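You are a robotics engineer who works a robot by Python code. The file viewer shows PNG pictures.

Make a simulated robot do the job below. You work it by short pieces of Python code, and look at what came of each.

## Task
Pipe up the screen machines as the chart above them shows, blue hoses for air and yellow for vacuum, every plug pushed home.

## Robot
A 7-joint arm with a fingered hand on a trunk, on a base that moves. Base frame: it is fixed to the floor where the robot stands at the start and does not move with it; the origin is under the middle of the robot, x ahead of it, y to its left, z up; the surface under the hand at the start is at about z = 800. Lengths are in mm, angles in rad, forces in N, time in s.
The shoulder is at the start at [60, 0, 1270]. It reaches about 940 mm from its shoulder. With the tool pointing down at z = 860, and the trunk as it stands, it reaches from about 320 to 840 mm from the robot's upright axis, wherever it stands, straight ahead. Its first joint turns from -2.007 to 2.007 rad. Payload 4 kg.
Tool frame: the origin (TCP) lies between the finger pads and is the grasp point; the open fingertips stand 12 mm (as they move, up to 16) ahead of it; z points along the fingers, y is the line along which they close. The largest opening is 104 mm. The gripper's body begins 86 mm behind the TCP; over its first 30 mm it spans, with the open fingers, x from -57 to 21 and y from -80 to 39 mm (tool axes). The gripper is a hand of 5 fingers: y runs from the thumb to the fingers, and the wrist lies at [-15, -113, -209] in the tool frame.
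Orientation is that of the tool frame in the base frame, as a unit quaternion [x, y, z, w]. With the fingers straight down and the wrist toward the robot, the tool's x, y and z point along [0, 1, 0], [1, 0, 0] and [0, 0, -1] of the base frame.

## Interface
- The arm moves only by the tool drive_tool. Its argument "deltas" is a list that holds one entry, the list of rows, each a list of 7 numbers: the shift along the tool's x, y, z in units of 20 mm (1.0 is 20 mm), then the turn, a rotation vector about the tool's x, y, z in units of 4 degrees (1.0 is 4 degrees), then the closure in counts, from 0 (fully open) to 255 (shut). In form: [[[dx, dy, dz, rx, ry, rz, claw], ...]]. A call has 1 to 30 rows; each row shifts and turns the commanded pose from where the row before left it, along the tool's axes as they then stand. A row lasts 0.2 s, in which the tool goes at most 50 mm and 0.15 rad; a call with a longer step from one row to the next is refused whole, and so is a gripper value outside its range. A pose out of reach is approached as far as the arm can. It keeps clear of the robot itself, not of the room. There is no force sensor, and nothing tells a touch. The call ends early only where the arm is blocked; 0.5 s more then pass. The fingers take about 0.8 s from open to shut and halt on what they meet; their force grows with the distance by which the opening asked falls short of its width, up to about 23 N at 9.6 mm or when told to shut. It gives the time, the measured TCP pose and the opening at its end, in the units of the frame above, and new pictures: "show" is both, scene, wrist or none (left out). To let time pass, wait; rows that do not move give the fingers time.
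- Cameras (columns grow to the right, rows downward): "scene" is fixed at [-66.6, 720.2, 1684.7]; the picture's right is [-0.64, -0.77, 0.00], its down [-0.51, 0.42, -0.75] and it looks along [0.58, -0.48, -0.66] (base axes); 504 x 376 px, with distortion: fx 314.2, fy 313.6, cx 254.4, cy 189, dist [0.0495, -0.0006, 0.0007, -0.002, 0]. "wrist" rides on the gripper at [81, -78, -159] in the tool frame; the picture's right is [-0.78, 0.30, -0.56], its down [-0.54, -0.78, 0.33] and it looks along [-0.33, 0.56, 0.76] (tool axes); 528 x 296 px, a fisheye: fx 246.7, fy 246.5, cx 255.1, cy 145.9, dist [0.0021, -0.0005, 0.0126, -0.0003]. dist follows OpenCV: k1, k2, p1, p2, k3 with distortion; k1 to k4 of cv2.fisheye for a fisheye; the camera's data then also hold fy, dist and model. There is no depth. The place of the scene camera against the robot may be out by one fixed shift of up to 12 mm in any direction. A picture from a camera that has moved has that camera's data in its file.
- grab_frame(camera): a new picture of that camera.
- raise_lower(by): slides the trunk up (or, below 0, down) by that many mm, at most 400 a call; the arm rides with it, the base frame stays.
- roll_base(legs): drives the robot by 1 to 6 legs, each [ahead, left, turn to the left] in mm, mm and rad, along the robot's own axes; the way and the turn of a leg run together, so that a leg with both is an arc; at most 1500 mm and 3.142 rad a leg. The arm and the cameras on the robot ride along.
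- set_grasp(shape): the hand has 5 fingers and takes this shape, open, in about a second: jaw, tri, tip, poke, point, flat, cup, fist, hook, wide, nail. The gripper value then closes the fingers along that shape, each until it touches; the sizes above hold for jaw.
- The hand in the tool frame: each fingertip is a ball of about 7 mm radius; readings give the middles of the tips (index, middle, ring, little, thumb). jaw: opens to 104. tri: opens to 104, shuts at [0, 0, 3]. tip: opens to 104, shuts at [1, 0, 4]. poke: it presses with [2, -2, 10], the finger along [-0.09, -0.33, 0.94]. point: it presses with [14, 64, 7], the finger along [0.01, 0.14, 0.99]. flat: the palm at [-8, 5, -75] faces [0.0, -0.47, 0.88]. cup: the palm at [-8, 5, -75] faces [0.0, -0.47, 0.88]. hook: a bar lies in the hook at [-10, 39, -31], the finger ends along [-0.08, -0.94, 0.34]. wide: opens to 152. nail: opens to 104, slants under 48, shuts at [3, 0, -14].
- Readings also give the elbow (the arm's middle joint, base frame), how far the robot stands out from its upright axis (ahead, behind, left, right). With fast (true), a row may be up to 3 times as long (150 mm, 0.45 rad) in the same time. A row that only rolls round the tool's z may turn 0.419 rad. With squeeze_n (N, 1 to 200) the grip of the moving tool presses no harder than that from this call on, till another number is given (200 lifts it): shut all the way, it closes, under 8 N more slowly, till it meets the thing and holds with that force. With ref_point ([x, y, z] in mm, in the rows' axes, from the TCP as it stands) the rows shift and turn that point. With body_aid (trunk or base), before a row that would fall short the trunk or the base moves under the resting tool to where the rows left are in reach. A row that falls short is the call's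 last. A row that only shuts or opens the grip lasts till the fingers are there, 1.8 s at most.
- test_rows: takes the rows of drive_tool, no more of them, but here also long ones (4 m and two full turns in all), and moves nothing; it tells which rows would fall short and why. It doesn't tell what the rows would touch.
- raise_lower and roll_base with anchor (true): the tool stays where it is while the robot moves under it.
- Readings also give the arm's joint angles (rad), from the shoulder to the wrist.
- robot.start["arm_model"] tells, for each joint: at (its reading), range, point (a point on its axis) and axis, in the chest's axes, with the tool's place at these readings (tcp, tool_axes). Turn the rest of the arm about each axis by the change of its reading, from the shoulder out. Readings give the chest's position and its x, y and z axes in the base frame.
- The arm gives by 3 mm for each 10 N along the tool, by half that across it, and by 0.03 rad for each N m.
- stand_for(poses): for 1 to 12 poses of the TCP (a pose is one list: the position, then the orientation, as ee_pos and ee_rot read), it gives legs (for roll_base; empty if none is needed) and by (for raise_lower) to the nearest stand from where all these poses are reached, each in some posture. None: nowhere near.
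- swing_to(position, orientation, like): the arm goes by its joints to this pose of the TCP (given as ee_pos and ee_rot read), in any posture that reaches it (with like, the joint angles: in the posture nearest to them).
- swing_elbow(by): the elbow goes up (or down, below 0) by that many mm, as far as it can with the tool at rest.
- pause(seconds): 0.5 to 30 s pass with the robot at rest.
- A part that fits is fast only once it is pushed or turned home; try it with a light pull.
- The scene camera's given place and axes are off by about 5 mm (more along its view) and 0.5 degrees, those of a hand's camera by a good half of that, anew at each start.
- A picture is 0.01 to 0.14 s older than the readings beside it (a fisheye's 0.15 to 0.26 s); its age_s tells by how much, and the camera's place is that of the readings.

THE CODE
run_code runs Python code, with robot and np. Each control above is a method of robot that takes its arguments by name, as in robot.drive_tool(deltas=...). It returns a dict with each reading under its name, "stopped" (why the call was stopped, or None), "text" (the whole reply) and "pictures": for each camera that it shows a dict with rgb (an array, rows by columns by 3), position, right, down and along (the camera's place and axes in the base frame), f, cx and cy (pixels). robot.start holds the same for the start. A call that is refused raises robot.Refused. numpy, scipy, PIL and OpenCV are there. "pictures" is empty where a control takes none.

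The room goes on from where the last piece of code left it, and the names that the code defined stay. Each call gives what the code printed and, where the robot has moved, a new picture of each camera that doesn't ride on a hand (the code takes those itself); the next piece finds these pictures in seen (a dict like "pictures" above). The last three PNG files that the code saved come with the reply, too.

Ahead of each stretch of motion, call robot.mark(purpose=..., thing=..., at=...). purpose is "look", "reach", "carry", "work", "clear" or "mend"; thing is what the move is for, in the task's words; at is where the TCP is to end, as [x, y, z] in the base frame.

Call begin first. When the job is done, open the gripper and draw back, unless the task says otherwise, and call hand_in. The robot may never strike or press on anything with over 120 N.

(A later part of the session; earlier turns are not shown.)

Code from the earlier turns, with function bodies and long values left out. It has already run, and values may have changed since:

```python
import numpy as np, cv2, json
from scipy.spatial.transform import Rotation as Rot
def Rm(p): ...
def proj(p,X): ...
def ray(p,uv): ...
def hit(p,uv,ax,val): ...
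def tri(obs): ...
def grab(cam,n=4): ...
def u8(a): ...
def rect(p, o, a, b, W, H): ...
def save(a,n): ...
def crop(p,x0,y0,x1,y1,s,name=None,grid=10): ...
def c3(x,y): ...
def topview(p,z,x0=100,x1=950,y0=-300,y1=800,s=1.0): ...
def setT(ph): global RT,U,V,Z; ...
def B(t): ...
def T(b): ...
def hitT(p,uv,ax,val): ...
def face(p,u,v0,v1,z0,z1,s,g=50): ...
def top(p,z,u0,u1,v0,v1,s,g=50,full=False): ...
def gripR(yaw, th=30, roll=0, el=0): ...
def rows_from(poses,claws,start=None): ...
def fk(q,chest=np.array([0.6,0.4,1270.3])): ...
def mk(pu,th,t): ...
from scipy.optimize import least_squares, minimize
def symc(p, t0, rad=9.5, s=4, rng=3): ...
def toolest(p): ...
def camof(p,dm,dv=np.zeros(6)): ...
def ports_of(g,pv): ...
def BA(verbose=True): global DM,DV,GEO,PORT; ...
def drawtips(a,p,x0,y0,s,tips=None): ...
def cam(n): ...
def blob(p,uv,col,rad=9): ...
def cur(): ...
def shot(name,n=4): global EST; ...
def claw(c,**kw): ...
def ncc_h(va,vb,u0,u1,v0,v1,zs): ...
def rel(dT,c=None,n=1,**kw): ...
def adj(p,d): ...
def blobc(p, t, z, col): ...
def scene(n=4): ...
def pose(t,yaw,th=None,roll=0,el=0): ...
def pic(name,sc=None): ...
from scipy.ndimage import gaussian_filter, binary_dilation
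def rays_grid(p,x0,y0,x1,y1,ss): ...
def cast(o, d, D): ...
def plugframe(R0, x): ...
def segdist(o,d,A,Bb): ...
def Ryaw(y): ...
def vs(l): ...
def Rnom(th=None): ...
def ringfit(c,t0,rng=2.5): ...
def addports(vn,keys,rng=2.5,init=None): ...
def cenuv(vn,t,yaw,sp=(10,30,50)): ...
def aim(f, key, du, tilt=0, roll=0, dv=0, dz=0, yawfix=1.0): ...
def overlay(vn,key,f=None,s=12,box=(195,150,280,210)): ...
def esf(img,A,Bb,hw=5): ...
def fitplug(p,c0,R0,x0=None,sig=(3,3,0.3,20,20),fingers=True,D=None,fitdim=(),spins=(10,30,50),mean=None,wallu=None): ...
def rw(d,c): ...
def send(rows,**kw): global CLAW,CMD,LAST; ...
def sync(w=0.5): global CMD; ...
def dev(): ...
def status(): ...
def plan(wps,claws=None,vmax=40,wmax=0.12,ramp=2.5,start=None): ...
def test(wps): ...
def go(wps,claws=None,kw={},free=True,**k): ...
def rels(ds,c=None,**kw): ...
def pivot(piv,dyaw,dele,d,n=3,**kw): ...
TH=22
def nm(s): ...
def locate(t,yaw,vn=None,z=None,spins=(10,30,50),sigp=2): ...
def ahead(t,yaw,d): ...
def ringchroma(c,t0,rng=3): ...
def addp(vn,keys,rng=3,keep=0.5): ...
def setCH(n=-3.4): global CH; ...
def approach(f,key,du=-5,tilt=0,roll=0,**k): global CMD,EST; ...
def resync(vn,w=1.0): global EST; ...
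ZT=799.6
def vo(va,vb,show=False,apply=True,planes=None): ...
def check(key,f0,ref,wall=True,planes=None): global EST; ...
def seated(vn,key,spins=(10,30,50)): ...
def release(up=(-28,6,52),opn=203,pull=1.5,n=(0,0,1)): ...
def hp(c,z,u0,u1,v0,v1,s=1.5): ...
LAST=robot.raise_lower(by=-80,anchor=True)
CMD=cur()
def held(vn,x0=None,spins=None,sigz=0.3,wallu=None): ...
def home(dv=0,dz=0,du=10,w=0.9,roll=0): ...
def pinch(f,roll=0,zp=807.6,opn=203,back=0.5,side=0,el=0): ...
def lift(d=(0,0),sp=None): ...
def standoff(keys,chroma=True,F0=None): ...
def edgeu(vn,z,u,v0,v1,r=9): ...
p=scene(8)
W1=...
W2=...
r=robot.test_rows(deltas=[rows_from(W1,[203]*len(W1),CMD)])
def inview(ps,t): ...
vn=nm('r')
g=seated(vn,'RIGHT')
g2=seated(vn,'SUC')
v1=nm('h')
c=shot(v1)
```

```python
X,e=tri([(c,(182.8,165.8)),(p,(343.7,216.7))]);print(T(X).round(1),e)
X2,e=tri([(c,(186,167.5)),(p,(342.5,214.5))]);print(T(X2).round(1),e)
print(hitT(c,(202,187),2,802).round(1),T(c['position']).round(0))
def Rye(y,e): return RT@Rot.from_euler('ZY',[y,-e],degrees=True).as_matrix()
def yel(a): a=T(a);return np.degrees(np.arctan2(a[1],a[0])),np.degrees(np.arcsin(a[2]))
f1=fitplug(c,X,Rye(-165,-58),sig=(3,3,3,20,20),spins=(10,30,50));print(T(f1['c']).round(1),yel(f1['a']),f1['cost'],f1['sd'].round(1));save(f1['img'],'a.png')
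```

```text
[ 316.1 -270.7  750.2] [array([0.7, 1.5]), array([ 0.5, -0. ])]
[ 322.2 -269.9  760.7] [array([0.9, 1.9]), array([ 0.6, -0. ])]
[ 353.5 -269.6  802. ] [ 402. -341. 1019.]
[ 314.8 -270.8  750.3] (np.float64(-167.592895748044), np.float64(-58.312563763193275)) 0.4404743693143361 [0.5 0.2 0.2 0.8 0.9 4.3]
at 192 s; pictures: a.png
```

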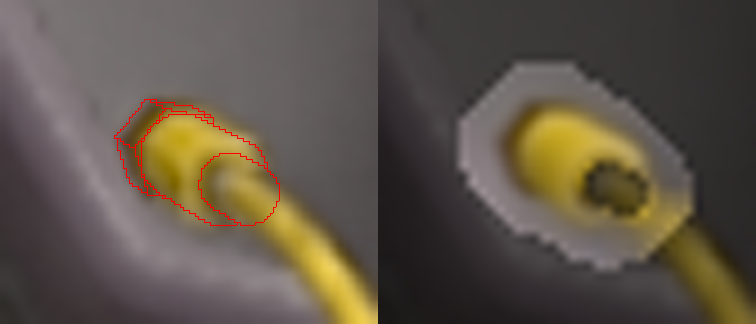

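```python
def nrm(y,e): return T(Rye(y,e)[:,2])
c1=T(f1['c']);n=nrm(-172,-57)
mk('reach','second plug of the yellow hose',c1)
go([pose([318,-265,822],-158,el=-38),pose(c1+24*n,-172,el=-57)],vmax=28,wmax=0.13)
v2=nm('h');c2=shot(v2);crop(c2,0,0,528,296,3,'b.png',grid=20)
f2=fitplug(c2,f1['c'],Rye(-172,-57),sig=(4,3,2,12,12),spins=(10,30,50));print(T(f2['c']).round(1),yel(f2['a']),f2['cost'],f2['sd'].round(1))
X,e=tri([(c,proj(c,f1['c'])),(c2,proj(c2,f2['c']))]);Xt,et=tri([(c,proj(c,f1['tip'])),(c2,proj(c2,f2['tip']))]);print(T(X).round(1),e,yel((Xt-X)/np.linalg.norm(Xt-X)),et)
save(f2['img'],'a.png')
```

```text
t 194.8 pinch [ 293.9 -273.9  763.3] yaw -171.6 el -57.1 roll 0.2 gap 22.0 dev [-1.  -0.2 -0. ] [-0.16 -0.09  0.12] q [1.653, 1.522, 1.114, 1.813, 2.48, -1.051, 0.534] [3.3, 17.7, -13.2] [1.7, -19.1, -14.5]
[ 315.  -271.5  750.7] (np.float64(164.29691179036308), np.float64(-68.84351571839503)) 0.2074993709075829 [0.2 0.5 1.1 1.9 3.8 4.1]
[ 315.1 -271.2  750.6] [array([-0.2,  0.1]), array([ 0.1, -0.2])] (np.float64(-171.54095832365593), np.float64(-56.8030596102451)) [array([ 0.7, -0.4]), array([-0.6,  1.1])]
at 195 s; pictures: scene, b.png, a.png
```

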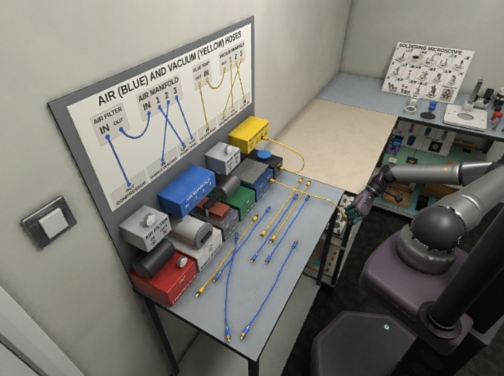

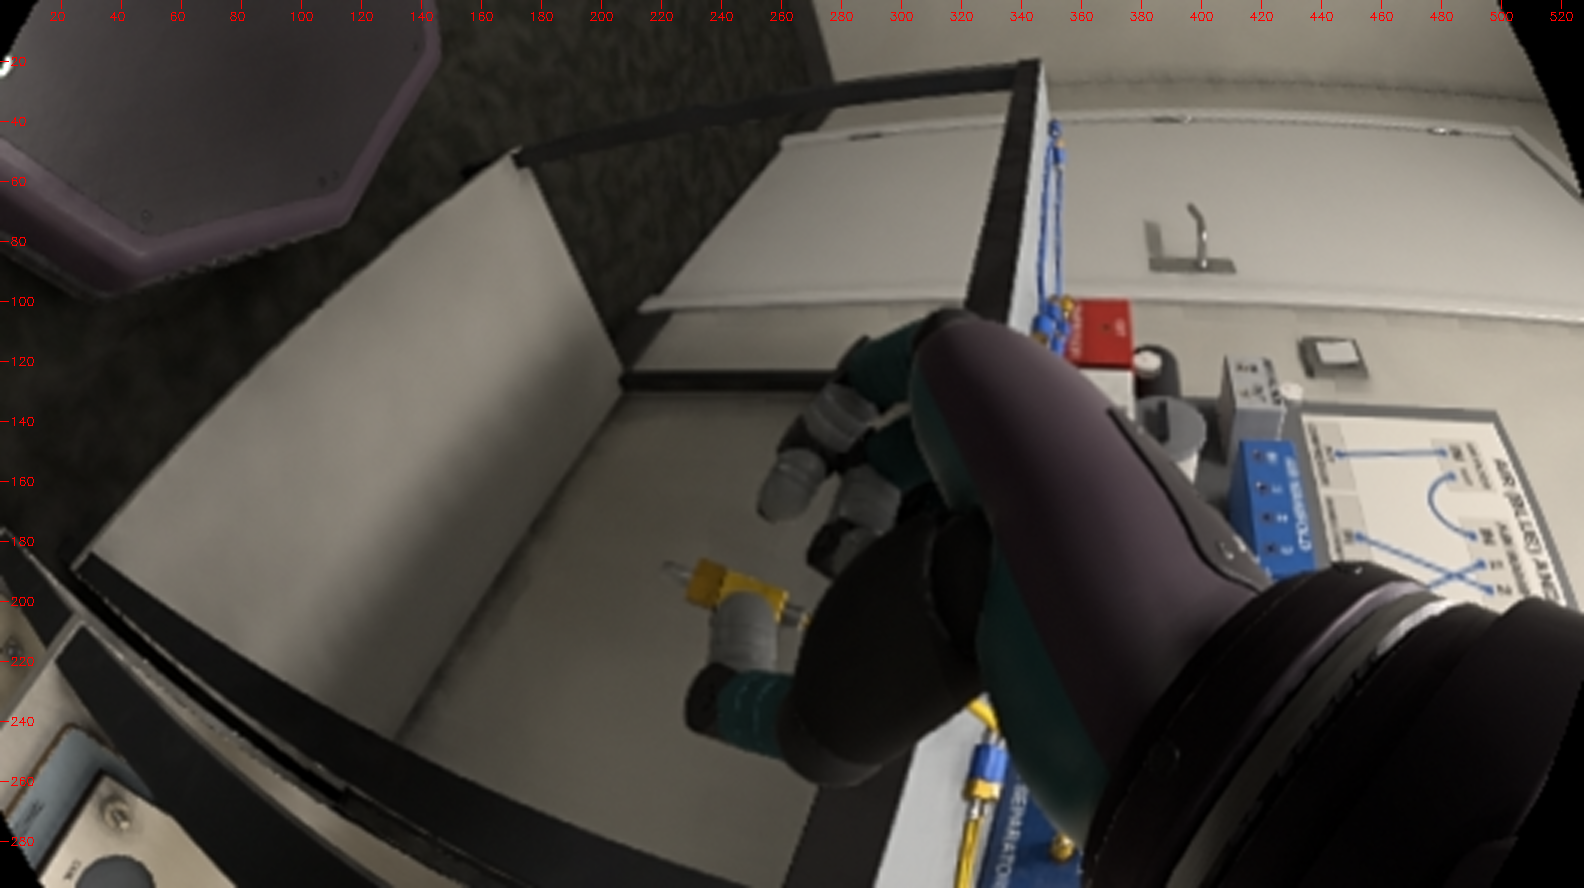

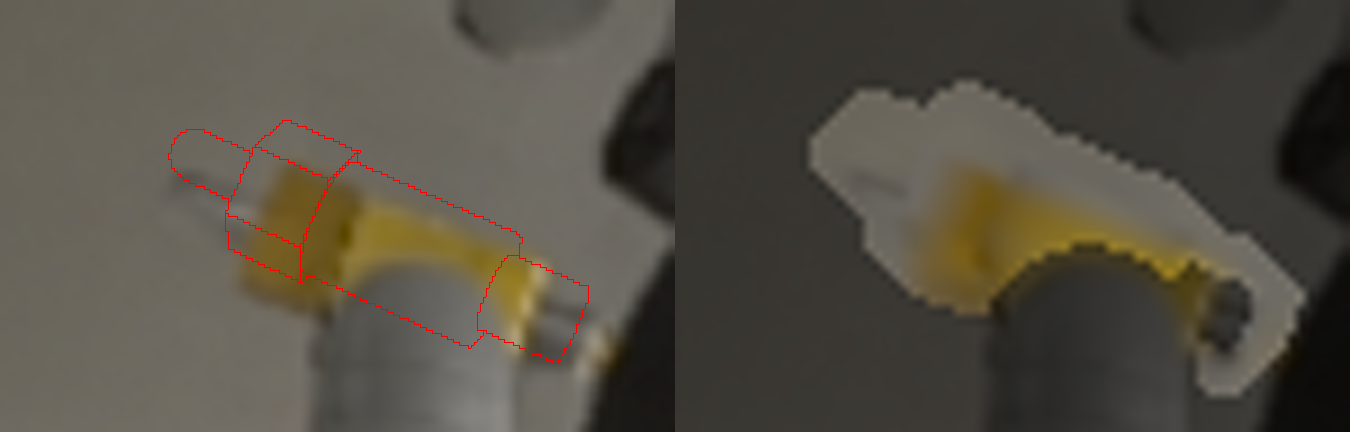

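```python
def fitms(c,c0,R0,offs=((0,0),(0,3),(0,-3),(3,0),(-3,0)),sig=(4,3,2,10,10),spins=(10,30,50)):
    best=None
    for ox,oy in offs:
        d=np.linalg.norm(c0-c['position']);X=c['position']+d*ray(c,proj(c,c0)+[ox,oy])/np.linalg.norm(ray(c,proj(c,c0)+[ox,oy]))
        f=fitplug(c,X,R0,sig=sig,spins=spins[:1] if len(offs)>1 else spins)
        if best is None or f['cost']<best['cost']: best=f
    return best
X,e=tri([(c,proj(c,f1['c'])),(c2,(252,200.3))]);print(T(X).round(1),e)
f2=fitplug(c2,X,Rye(-170,-58),sig=(3,2,2,6,6),spins=(10,30,50));print(T(f2['c']).round(1),yel(f2['a']),f2['cost'],f2['sd'].round(1))
X,e=tri([(c,proj(c,f1['c'])),(c2,proj(c2,f2['c']))]);Xt,et=tri([(c,proj(c,f1['tip'])),(c2,proj(c2,f2['tip']))]);print(T(X).round(1),e,yel((Xt-X)/np.linalg.norm(Xt-X)),et)
print('scene resid',proj(p,X)-[343.7,216.7])
save(f2['img'],'a.png')
```

```text
[ 316.9 -273.   755.2] [array([-0.7,  0.4]), array([ 0.5, -0.9])]
[ 313.8 -276.   754.8] (np.float64(-170.9426010978302), np.float64(-56.37988907377657)) 0.11611446268784052 [0.2 0.3 0.8 0.9 1.3 4.5]
[ 316.5 -272.9  753.5] [array([-0.9,  0.6]), array([ 0.8, -1.3])] (np.float64(-170.62328173874693), np.float64(-58.60688974569381)) [array([-0.6,  0.3]), array([ 0.5, -0.9])]
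scene resid [ 0.69636825 -0.97760306]
at 195 s; pictures: a.png
```

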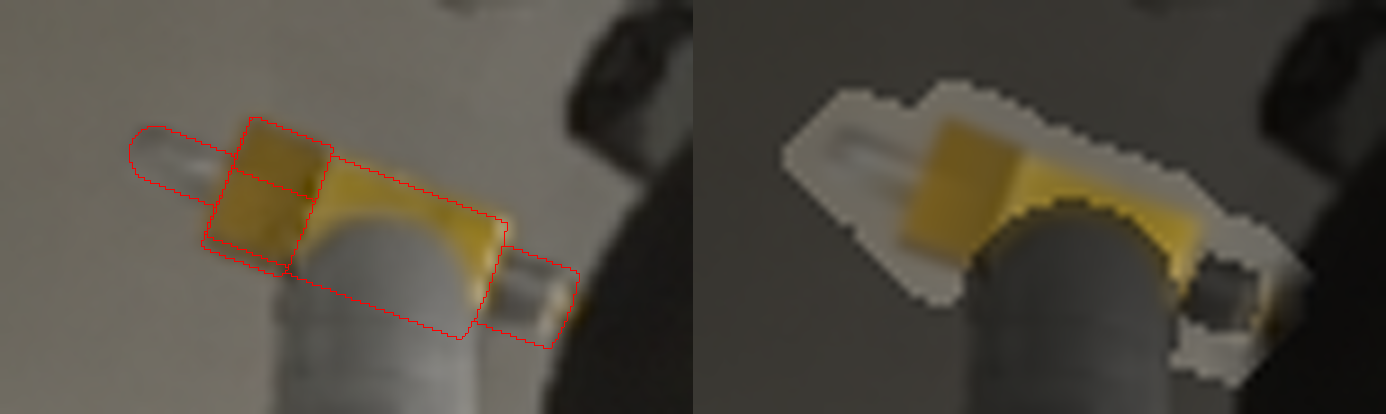

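```python
def airpinch(c0,yaw,el,roll=0,ch=(2.3,-1.5,-11.3),opn=203):
    R=gripR(yaw,TH,roll,el);p=c0-R@np.array(ch);n=R@Rnom()[:,2];sync(1.0)
    go([(p+9*n,R),(p,R)],[opn,opn],vmax=10,ramp=1.5,free=False)
def onray(c,Xa,Xb,w=0.5):
    r=Xa-c['position'];d=np.linalg.norm(r);r=r/d;return c['position']+r*((1-w)*d+w*(Xb-c['position'])@r)
c0=onray(c2,f2['c'],X,0.55);print(T(c0).round(1))
airpinch(c0,-171,-57.5)
vn=nm('c');cc=shot(vn);g=fitplug(cc,c0,Rye(-171,-57.5),sig=(3,2,2,6,6),spins=(f2['x'][5],));tp,tR=cc['tool2'];print((tR.T@(g['c']-tp)).round(1),T(g['c']).round(1),yel(g['a']),g['cost']);save(g['img'],'a.png')
```

```text
[ 315.5 -274.9  753.9]
t 196.1 pinch [ 315.3 -273.6  754. ] yaw -171.5 el -57.4 roll -0.1 gap 22.0 dev [ 1.7 -0.4 -2. ] [ 0.07  0.08 -0.39] q [1.592, 1.553, 1.112, 1.768, 2.478, -1.038, 0.538] [3.3, 17.7, -13.2] [1.7, -19.1, -14.5]
[  3.4  -1.8 -17.2] [ 312.6 -276.4  756.1] (np.float64(-178.06170340373325), np.float64(-64.53936619671916)) 0.19825827482391656
at 196 s; pictures: scene, a.png
```

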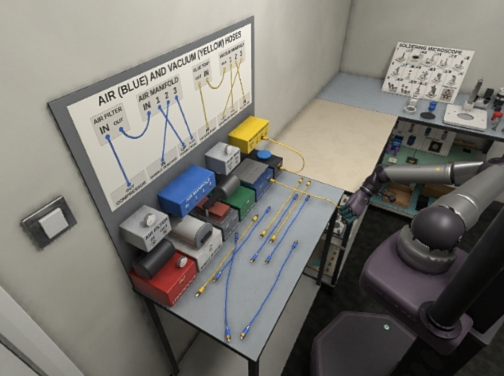

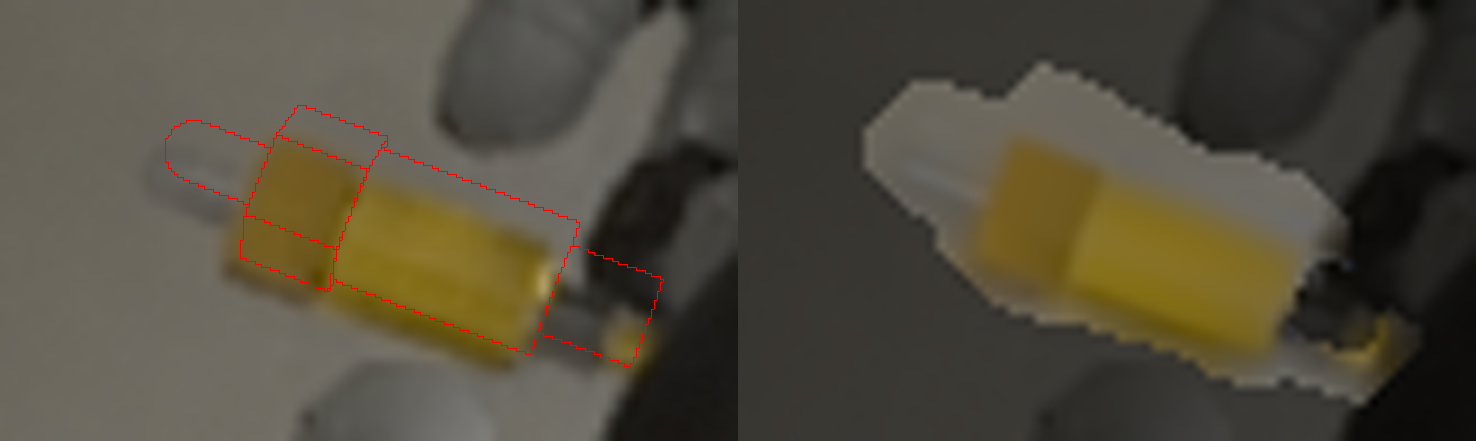

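```python
g=fitms(cc,c0,Rye(-171,-57.5),offs=((0,0),(-1,2),(-2,4),(-3,6),(1,-2)),sig=(3,2,2,6,6),spins=(f2['x'][5],));print((tR.T@(g['c']-tp)).round(1),T(g['c']).round(1),yel(g['a']),g['cost'],g['sd'].round(1));save(g['img'],'a.png')
X3,e=tri([(c,proj(c,f1['c'])),(cc,proj(cc,g['c']))]);print(T(X3).round(1),e,(tR.T@(X3-tp)).round(1))
```

```text
[  2.7  -3.5 -14.5] [ 315.  -277.7  754.4] (np.float64(-175.96279272058268), np.float64(-61.73112115671238)) 0.1776890484995523 [0.2 0.3 0.6 1.1 2.1 3.5]
[ 317.  -273.8  753.5] [array([-1.6,  1.1]), array([ 1.5, -2.6])] [  1.1   0.1 -12.3]
at 196 s; pictures: a.png
```

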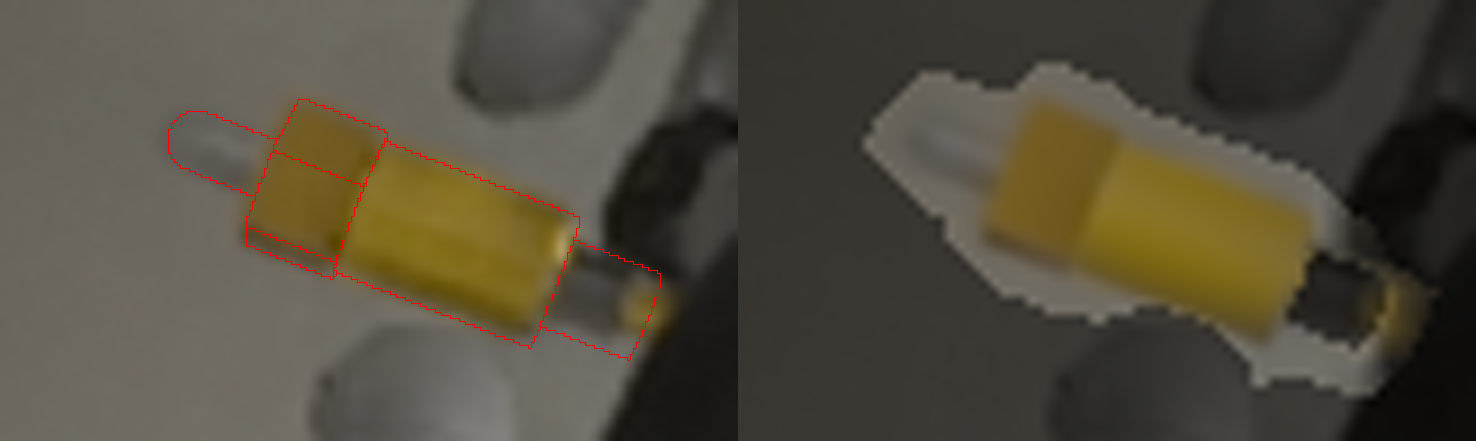

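```python
n=nrm(-171,-57.5)
rels([1.3*n],c=255,squeeze_n=5);claw(255)
vn=nm('c');shot(vn);F=held(vn,np.r_[0,-.5,0,0,0,f2['x'][5]],sigz=1.0);save(F['img'],'a.png')
```

```text
t 196.9 pinch [ 315.6 -272.6  755.6] yaw -171.5 el -57.4 roll -0.1 gap 8.0 dev [ 3.2  0.8 -1.1] [ 0.07  0.08 -0.39] q [1.595, 1.552, 1.112, 1.77, 2.478, -1.04, 0.536] [2.7, 9.6, -13.0] [2.3, -13.9, -14.1]
t 197.8 pinch [ 315.7 -272.4  756. ] yaw -171.5 el -57.4 roll -0.1 gap 6.1 dev [ 3.3  1.  -0.7] [ 0.07  0.08 -0.39] q [1.595, 1.552, 1.114, 1.772, 2.48, -1.04, 0.538] [3.9, 9.0, -14.1] [2.2, -12.6, -15.5]
c30 x [-0.2  0.  -0.2  5.8  4.5 49.2] sd [0.9 1.6] cost 0.13 tip [ 302.9 -280.4  732.4] centre [ 317.9 -275.5  753.1] yaw -162.0 el -52.5
at 198 s; pictures: scene, a.png
```

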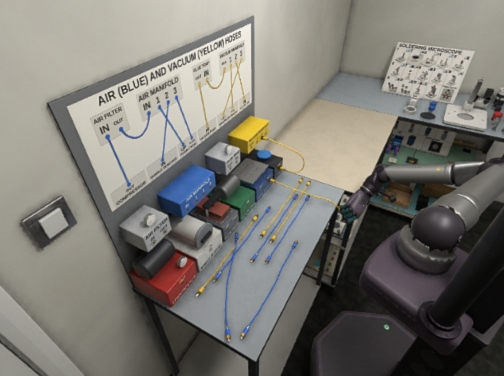

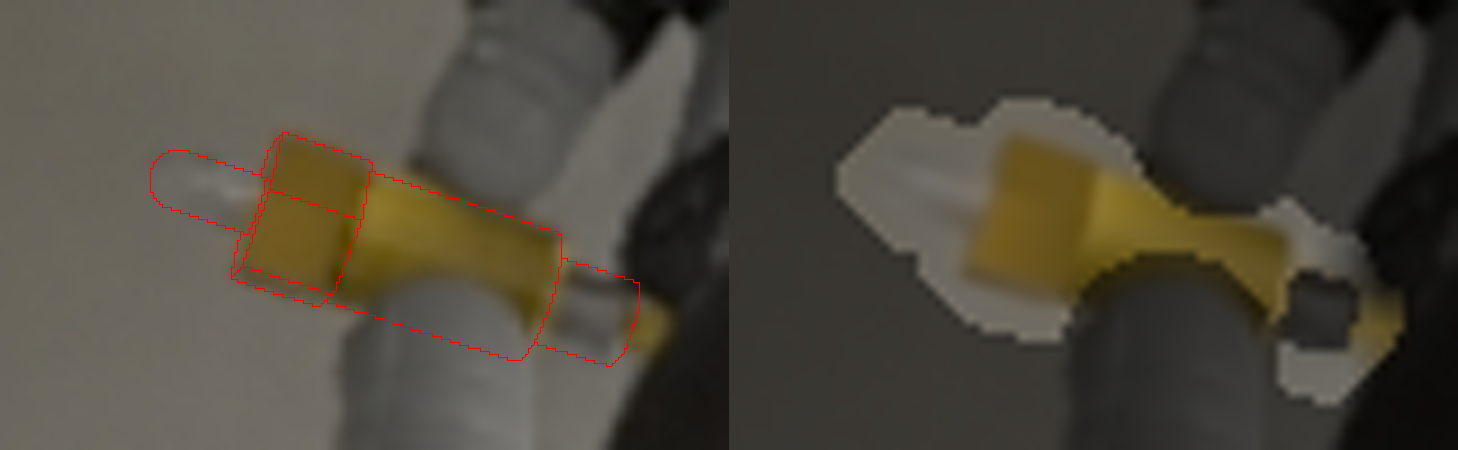

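```python
sync(1.0)
mk('carry','yellow hose plug to vacuum manifold port 1',[630,-240,1017])
go([pose([318,-274,785],-171,el=-42),pose([345,-272,860],-165,el=-10),pose([400,-288,940],-130),pose([460,-290,990],-90),pose([525,-262,1022],-45,roll=-8),pose([590,-241,1022],-10,roll=-18),pose([630,-239,1017],-2,roll=-20,el=-3)],kw=dict(squeeze_n=20),vmax=30,wmax=0.13,ramp=3)
s,F=standoff(['V1','MAIN'],chroma=False,F0=F)
```

```text
t 206.2 pinch [ 629.6 -238.2 1017.5] yaw -1.8 el -3.0 roll -19.8 gap 5.6 dev [-0.4  0.8  0.5] [0.15 0.02 0.23] q [0.241, 0.775, 0.757, 1.545, 1.463, -1.326, -0.754] [5.3, 7.7, -13.7] [3.7, -13.5, -15.0]
s31 V1 0.49 [-2.3 -0.7]; MAIN 0.21 [-2.4 -0.6]
[-1.2 -0.2 -0.2] [('V1', [-0.3, -0.2]), ('MAIN', [-0.1, 0.0])] [ 645.4  848.8  706.2 1012.8]
s31 x [ 1.3  1.  -0.1  2.5 10.6 43.3] sd [0.3 0.5] cost 0.66 tip [ 656.1 -233.7 1016.2] centre [ 630.3 -235.6 1013.4] yaw 4.2 el 6.1
at 206 s; pictures: scene, b.png, a.png
```

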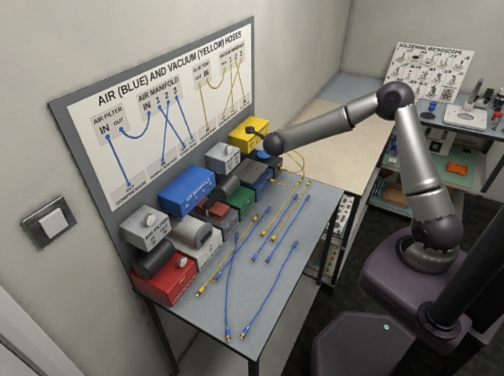

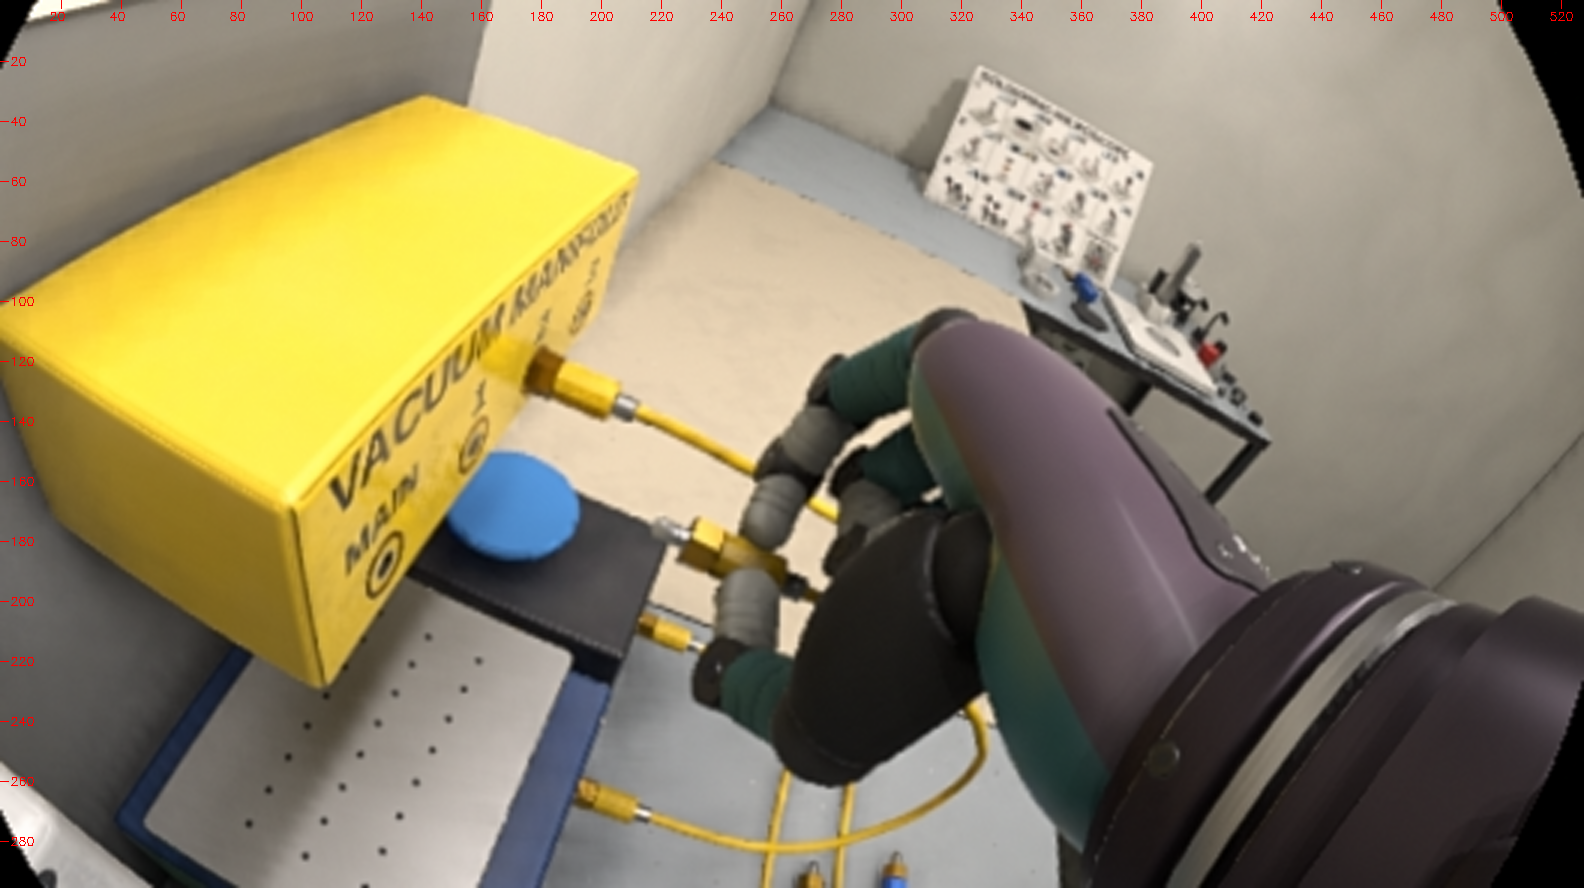

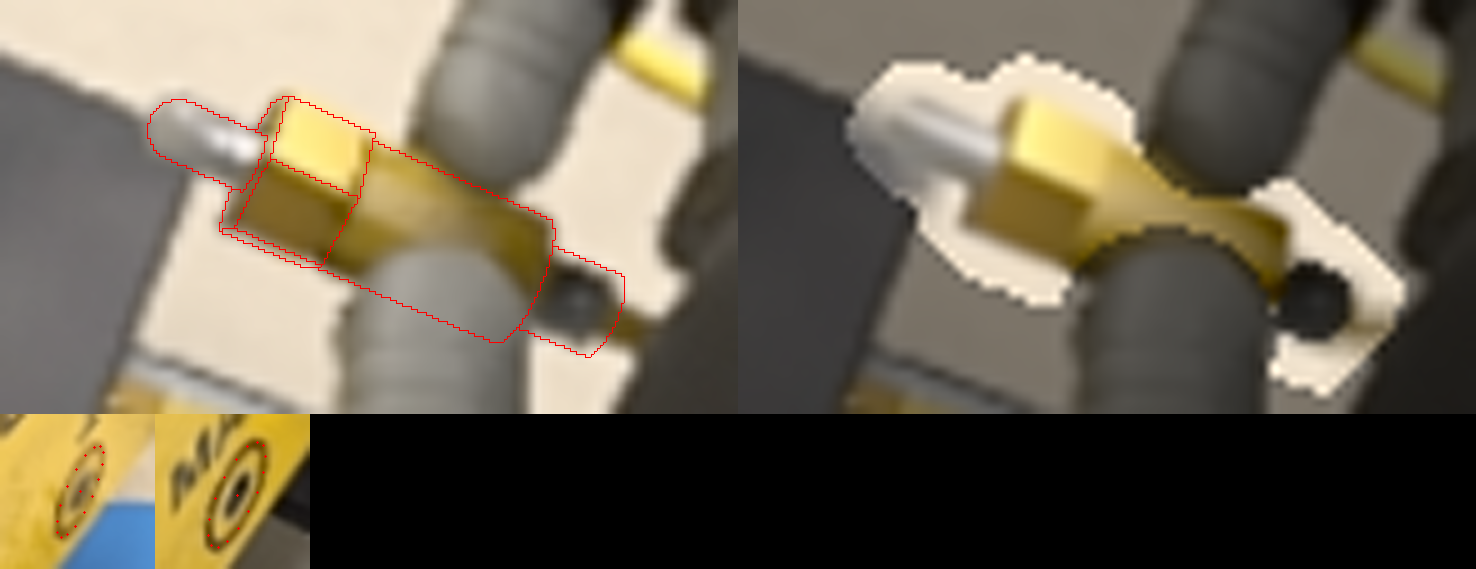

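```python
mk('work','push the yellow plug into vacuum manifold port 1',[689,-239,1016])
approach(F,'V1',du=-5.5,roll=-20,tilt=0.5)
UP_PL=[(ZT,lambda u,v:((u<640)|(v<-385))&(u>np.where(v<-385,290,360))&(v<392))]
k0=nm('k');shot(k0);DV[k0]=DV[s].copy();EST=(LAST,cam(k0)['tool2'])
F=held(k0,F['x'],wallu=None);F['vn']=k0;print(T(F['tip']-PORT['V1']).round(1),T(F['c']-PORT['V1']).round(1),dev())
g=seated(k0,'V2');g0=seated(s,'V2')
save(np.vstack([overlay(k0,'V1',F),cv2.resize(F['img'],(1020,int(F['img'].shape[0]*1020/F['img'].shape[1])))]),'a.png');crop(cam(k0),0,0,528,296,3,'b.png',grid=20)
```

```text
t 207.8 pinch [ 671.  -241.2 1017.3] yaw -5.9 el -8.4 roll -20.7 gap 5.6 dev [-1.9 -1.7 -0.3] [-0.33 -0.12  0.03] q [0.112, 0.918, 0.717, 1.246, 1.51, -1.454, -0.944] [5.3, 7.7, -13.7] [2.9, -13.2, -15.1]
k32 x [ 1.   1.1  0.  -0.2  4.9 44.6] sd [0.3 0.5] cost 0.59 tip [ 697.8 -241.  1010.6] centre [ 671.9 -239.  1012.3] yaw -4.3 el -3.8
[-8.4 -3.8 -2.2] [-34.2  -1.9  -0.4] (array([-1.9, -1.5, -0.3]), array([-0.2 , -0.13,  0.  ]))
k32 V2 centre-port [-16.6   1.2  -0.1] [ 0.4  1.2 -0.1  4.  -0.7 51.6] cost 0.90
s31 V2 centre-port [-16.6  -0.2   0.1] [ 0.4 -0.2  0.1  2.5  1.5 29. ] cost 0.52
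at 208 s; pictures: scene, a.png, b.png
```

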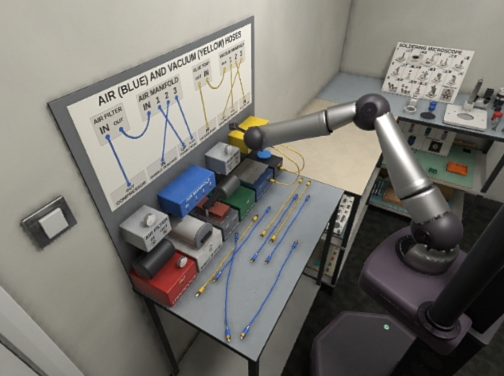

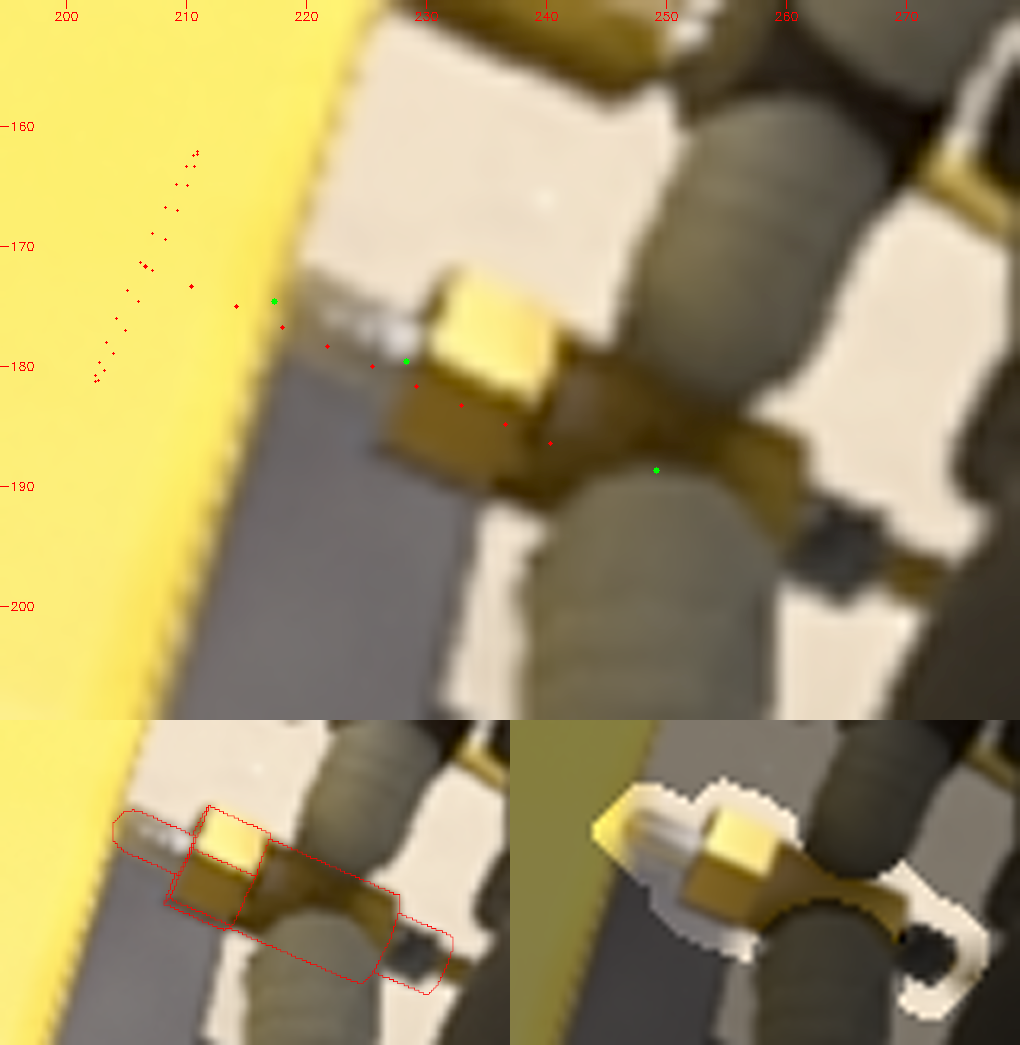

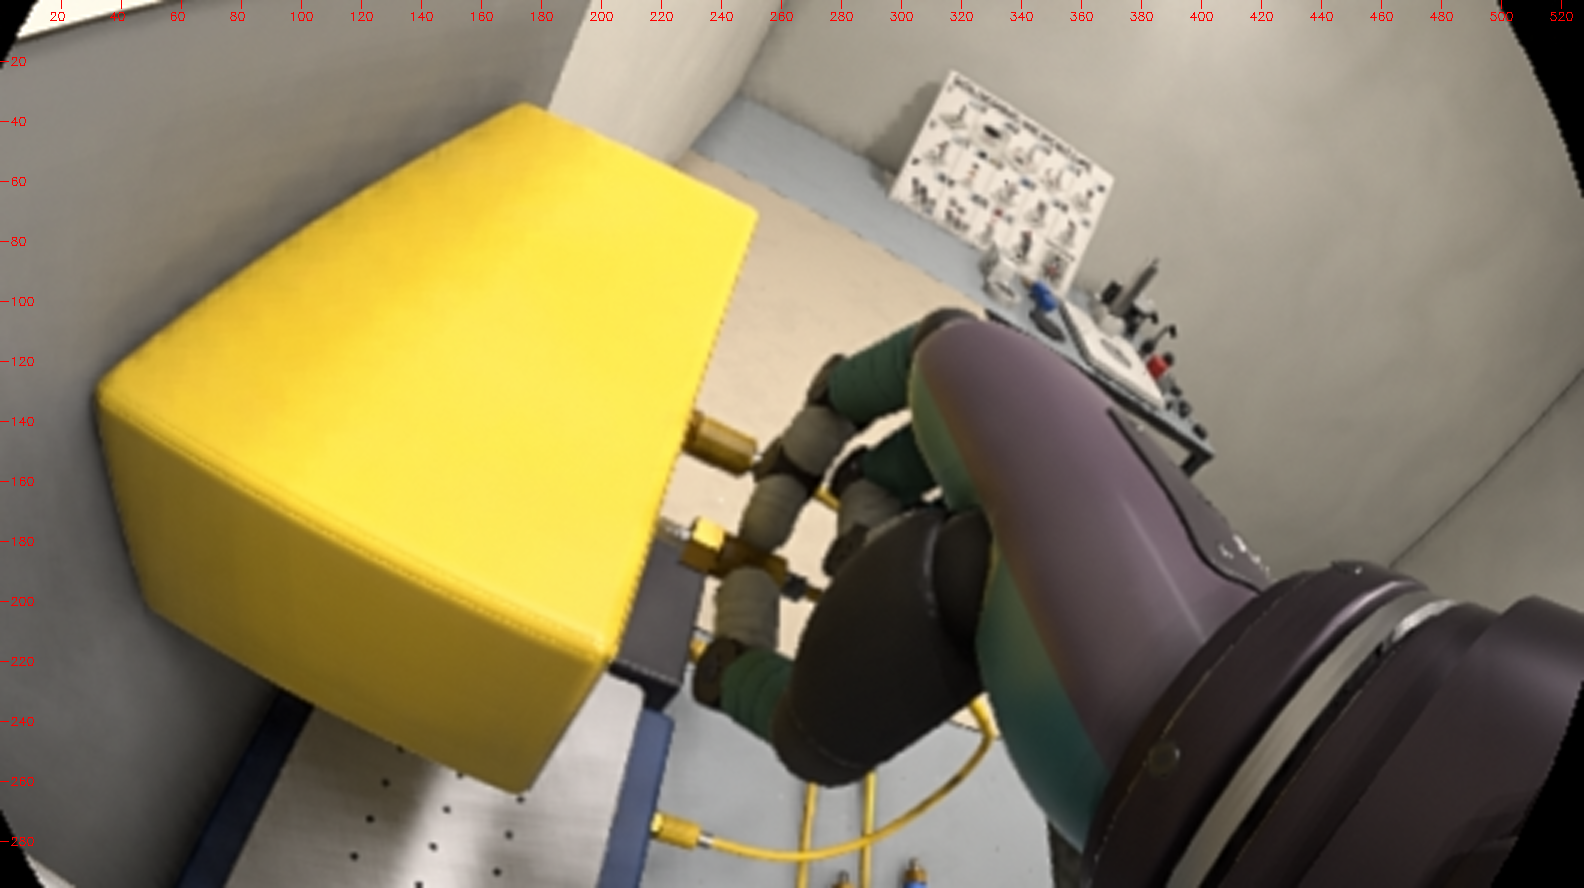

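```python
def edgev(vn,z,v,u0,u1,r=9):
    c=cam(vn);s=5;a=top(c,z,u0,u1,v-r,v+r,s,g=0).astype(np.float32)
    pr=a.mean(0);g=np.linalg.norm(gaussian_filter(pr,(2,0),order=(1,0)),axis=1);j=g[8:-8].argmax()+8
    w=g[j-6:j+7]**2;jj=(w*np.arange(j-6,j+7)).sum()/w.sum();return v+r-jj/s,a
ims=[]
for vn in [s,k0]:
    print(vn,T(cam(vn)['position']).round(1),'top-left edge v',round(edgev(vn,1057,-167,712,740)[0],2),'top-right',round(edgev(vn,1057,-340,712,740)[0],2),'bottom-left',round(edgev(vn,997,-167,712,740)[0],2))
    seated(vn,'RIGHT');ims.append(top(cam(vn),1057,680,790,-360,-140,3,g=20))
save(vs(ims),'a.png');vo(s,k0,apply=False,show=True,planes=[(ZT,lambda u,v:((u<640)|(v<-385))&(u>np.where(v<-385,290,360))&(v<392)&(u<700))])
```

```text
s31 [ 653.3 -108.2 1146.5] top-left edge v -163.92 top-right -340.78 bottom-left -165.65
s31 RIGHT centre-port [-16.8  -0.   -0. ] [ 0.2 -0.  -0.  -0.5  0.3 19.3] cost 0.30
k32 [ 716.6 -112.4 1140.4] top-left edge v -166.62 top-right -344.99 bottom-left -168.3
k32 RIGHT centre-port [-19.1  -1.6  -0. ] [-2.1 -1.6 -0.  -0.4 -0.2 50.7] cost 0.36
vo 4 pts, inl 62 d [ 1.9  2.8 -0.4] [ 0.   -0.01  0.  ] sd [0.7 1.  1.2]
at 208 s; pictures: a.png, b.png
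```

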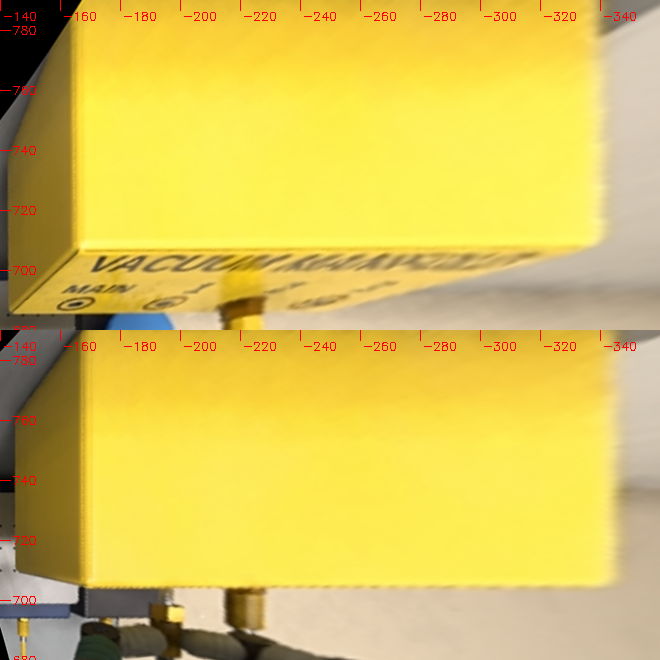

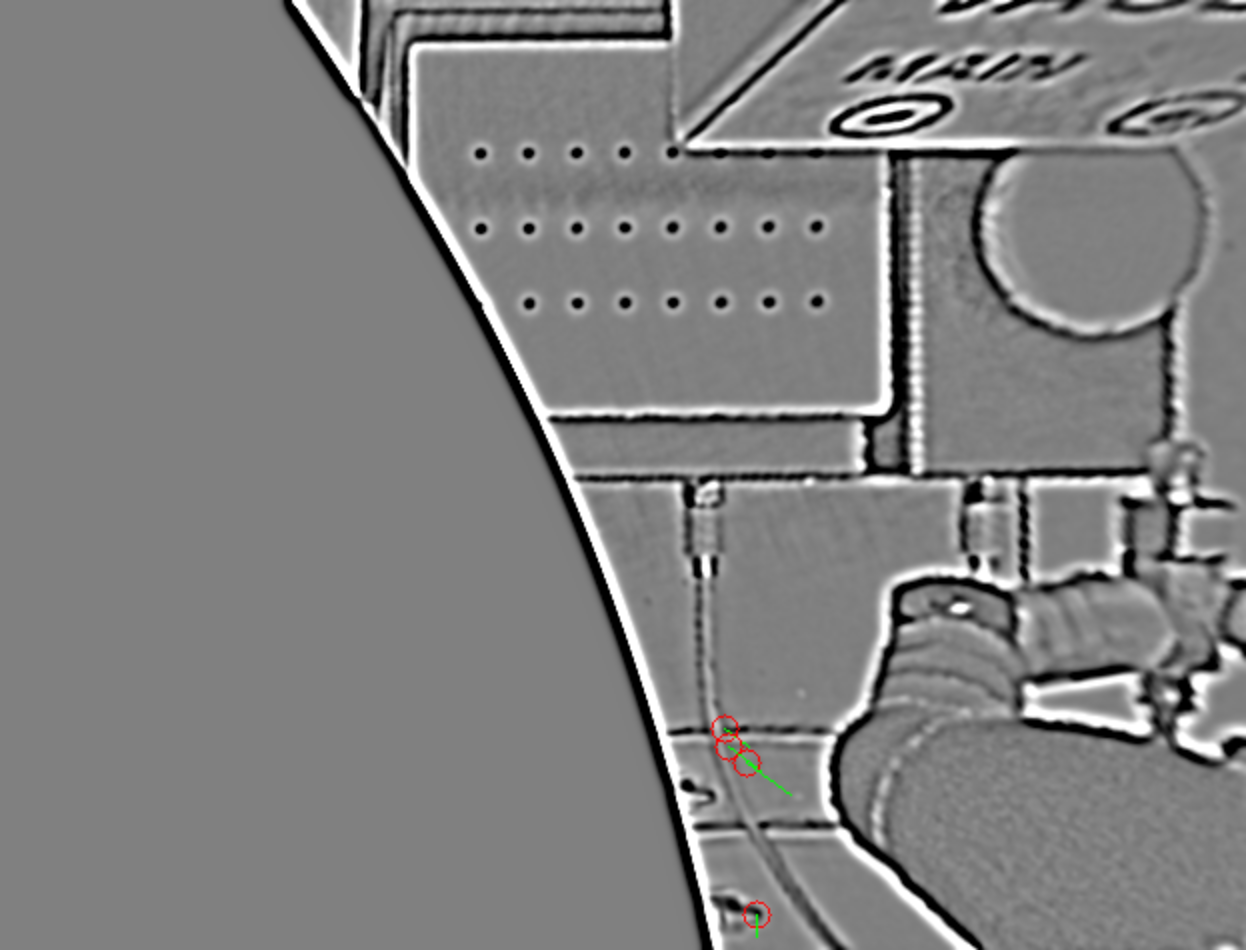

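```python
UB={'vac':(-165.5,-341),'trap':(-13,-113),'air':(225,49),'fil':(370.6,270.6)}
def upedges(b):
    l,r=UB[b];return [('u',1057,706,l-70,l-15),('u',1057,706,r+15,r+60),('v',1057,l,712,745),('v',1057,r,712,745),('v',997,l,712,745)]
def evo(ref,vn,edges,show=True):
    DV[vn]=DV.get(ref,np.zeros(6)).copy();c=T(cam(vn)['position']);A=[];y=[];ims=[]
    for k,z,x,a,b in edges:
        fn=edgeu if k=='u' else edgev
        e0,i0=fn(ref,z,x,a,b,r=7);e1,i1=fn(vn,z,e0,a,b,r=7);h=c[2]-z
        sl=(e0-c[0 if k=='u' else 1])/h;w=1/np.hypot(1,sl)/0.45
        A.append(np.array([-1,0,-sl] if k=='u' else [0,-1,-sl])*w);y.append((e1-e0)*w)
        i0=fn(ref,z,e0,a,b,r=7)[1];i1=fn(vn,z,e1,a,b,r=7)[1]
        if k=='v': i0,i1=i0.transpose(1,0,2),i1.transpose(1,0,2)
        ims.append(np.pad(np.hstack([cv2.resize(i,(100,70)) for i in (i0,i1)]),((0,0),(0,4),(0,0))))
    A=np.array(A);y=np.array(y);o=least_squares(lambda d:np.r_[A@d-y,d/[3,2,1.2]],np.zeros(3),loss='soft_l1');d=o.x
    DV[vn][:3]+=B(d);print('evo',d.round(1),'res',(A@d-y).round(1));global EST;EST=(LAST,cam(vn)['tool2']);return np.hstack(ims)
def check2(key,f0,ref,edges,wall=2,vn=None):
    if vn is None: vn=nm('k');shot(vn)
    e=evo(ref,vn,edges);t=T(PORT[key]);cc=T(cam(vn)['position']);zt=1057 if t[2]>950 else 878
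    wu=t[0]-wall-max(0,cc[0]-t[0])*(zt-t[2])/(cc[2]-zt)
    f=held(vn,f0['x'],wallu=wu);f['vn']=vn
    f['e']=T(f['tip']-PORT[key]);print('   tip-port',f['e'].round(1),'centre-port',T(f['c']-PORT[key]).round(1),'dev',dev()[0])
    save(vs([overlay(vn,key,f),cv2.resize(f['img'],(1020,int(f['img'].shape[0]*1020/f['img'].shape[1]))),e]),'a.png');return f
F=check2('V1',F,s,upedges('vac'),vn=k0)
rels([[1,0.4,1.3],[3,0,0],[4,0,0],[3,0,0],[0,0,0]])
F=check2('V1',F,k0,upedges('vac'))
```

```text
evo [ 0.8  2.4 -0.6] res [-0.4  0.5 -0.1  0.2  0.2]
k32 x [ 1.   1.1  0.1 -0.2  4.9 44.6] sd [0.3 0.5] cost 0.55 tip [ 698.6 -238.5 1010.1] centre [ 672.8 -236.6 1011.8] yaw -4.3 el -3.8
   tip-port [-7.5 -1.4 -2.7] centre-port [-33.4   0.5  -1. ] dev [-1.1  0.9 -0.9]
t 209.5 pinch [ 685.1 -238.8 1017. ] yaw -5.7 el -8.5 roll -20.7 gap 4.6 dev [ 1.8  0.9 -1.8] [-0.24 -0.06  0.13] q [0.089, 0.946, 0.712, 1.185, 1.506, -1.457, -0.974] [3.1, 8.4, -13.7] [2.0, -13.3, -14.2]
evo [-2.7 -2.7  0.9] res [-0.2  0.1 -0.  -0.1 -0.1]
k33 x [-0.4  1.6 -0.3 -4.6  2.9 32.2] sd [0.9 1.8] cost 0.81 tip [ 708.3 -240.3 1010.8] centre [ 682.7 -236.2 1012.7] yaw -9.1 el -4.1
   tip-port [ 2.1 -3.2 -1.9] centre-port [-23.5   0.9  -0.1] dev [-0.8  0.4 -0.9]
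at 209 s; pictures: scene, a.png
```

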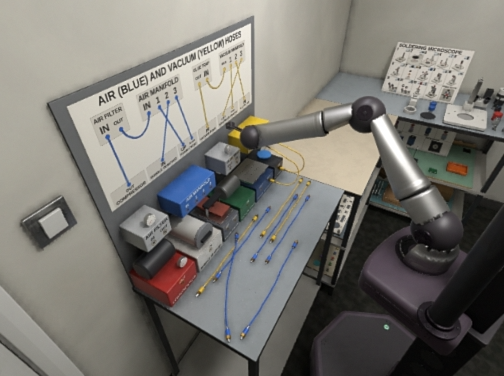

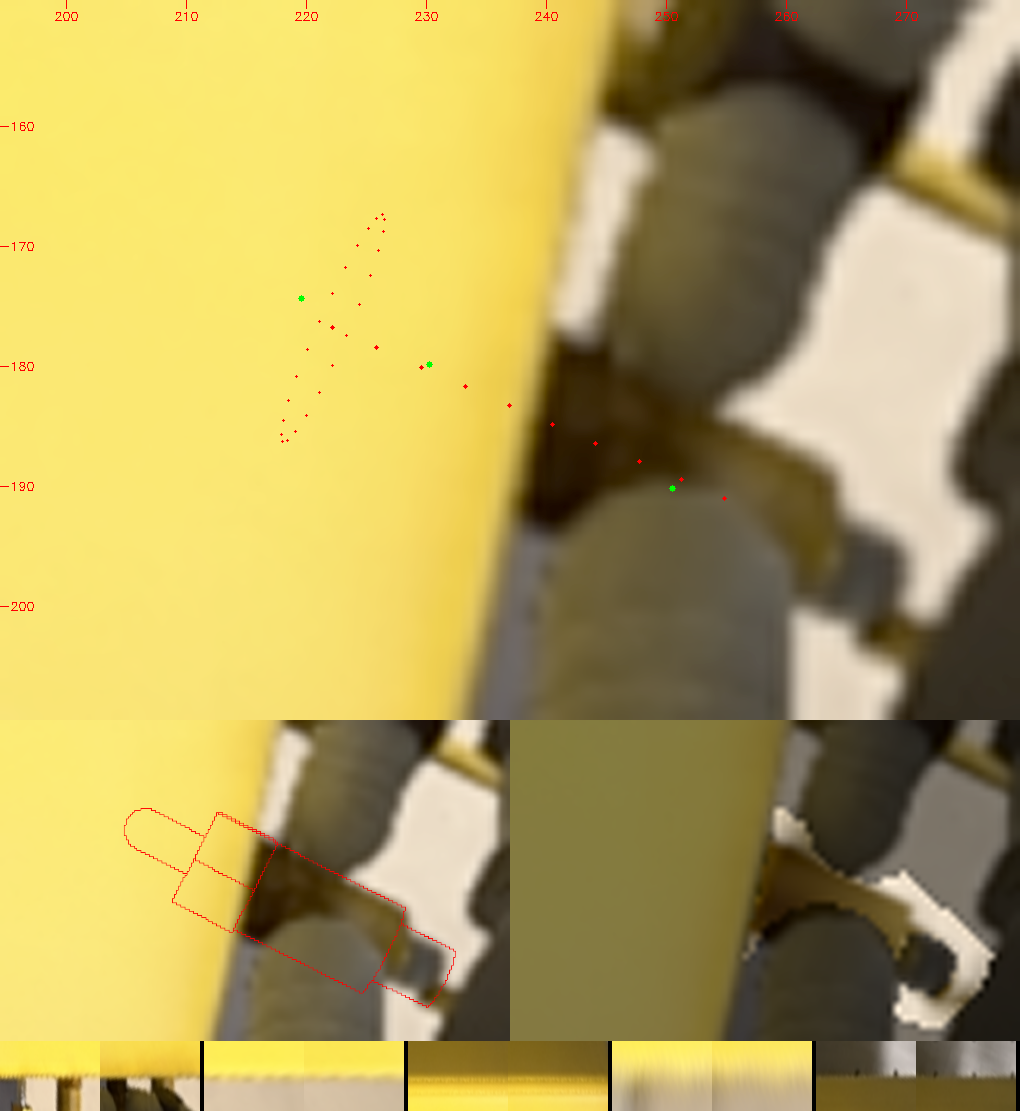

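```python
k1=F['vn']
home(-2.3,0.2,11)
F=check2('V1',F,k1,upedges('vac'));g=seated(F['vn'],'V2');crop(cam(F['vn']),150,100,330,240,7,'b.png',grid=20)
```

```text
t 211.6 pinch [ 692.  -242.9 1019.8] yaw -5.9 el -8.6 roll -20.7 gap 4.7 dev [-2.3 -1.   0.8] [-0.21  0.02 -0.  ] q [0.077, 0.967, 0.707, 1.138, 1.503, -1.456, -1.0] [3.1, 8.4, -13.7] [-3.4, -12.5, -14.3]
evo [ 1.9  2.2 -0.7] res [-0.1  0.2  0.4  0.  -0.2]
k34 x [-2.9  1.7 -0.2  9.9 23.6 32.2] sd [1.4 2.3] cost 1.13 tip [ 713.6 -232.7 1018.8] centre [ 688.5 -237.7 1014.1] yaw 11.3 el 10.4
   tip-port [7.4 4.4 6. ] centre-port [-17.7  -0.6   1.3] dev [-3.5  0.8 -0.1]
k34 V2 centre-port [-18.5  -1.   -0. ] [-1.5 -1.  -0.  -0.1  0.1 31.3] cost 0.13
at 212 s; pictures: scene, a.png, b.png
```

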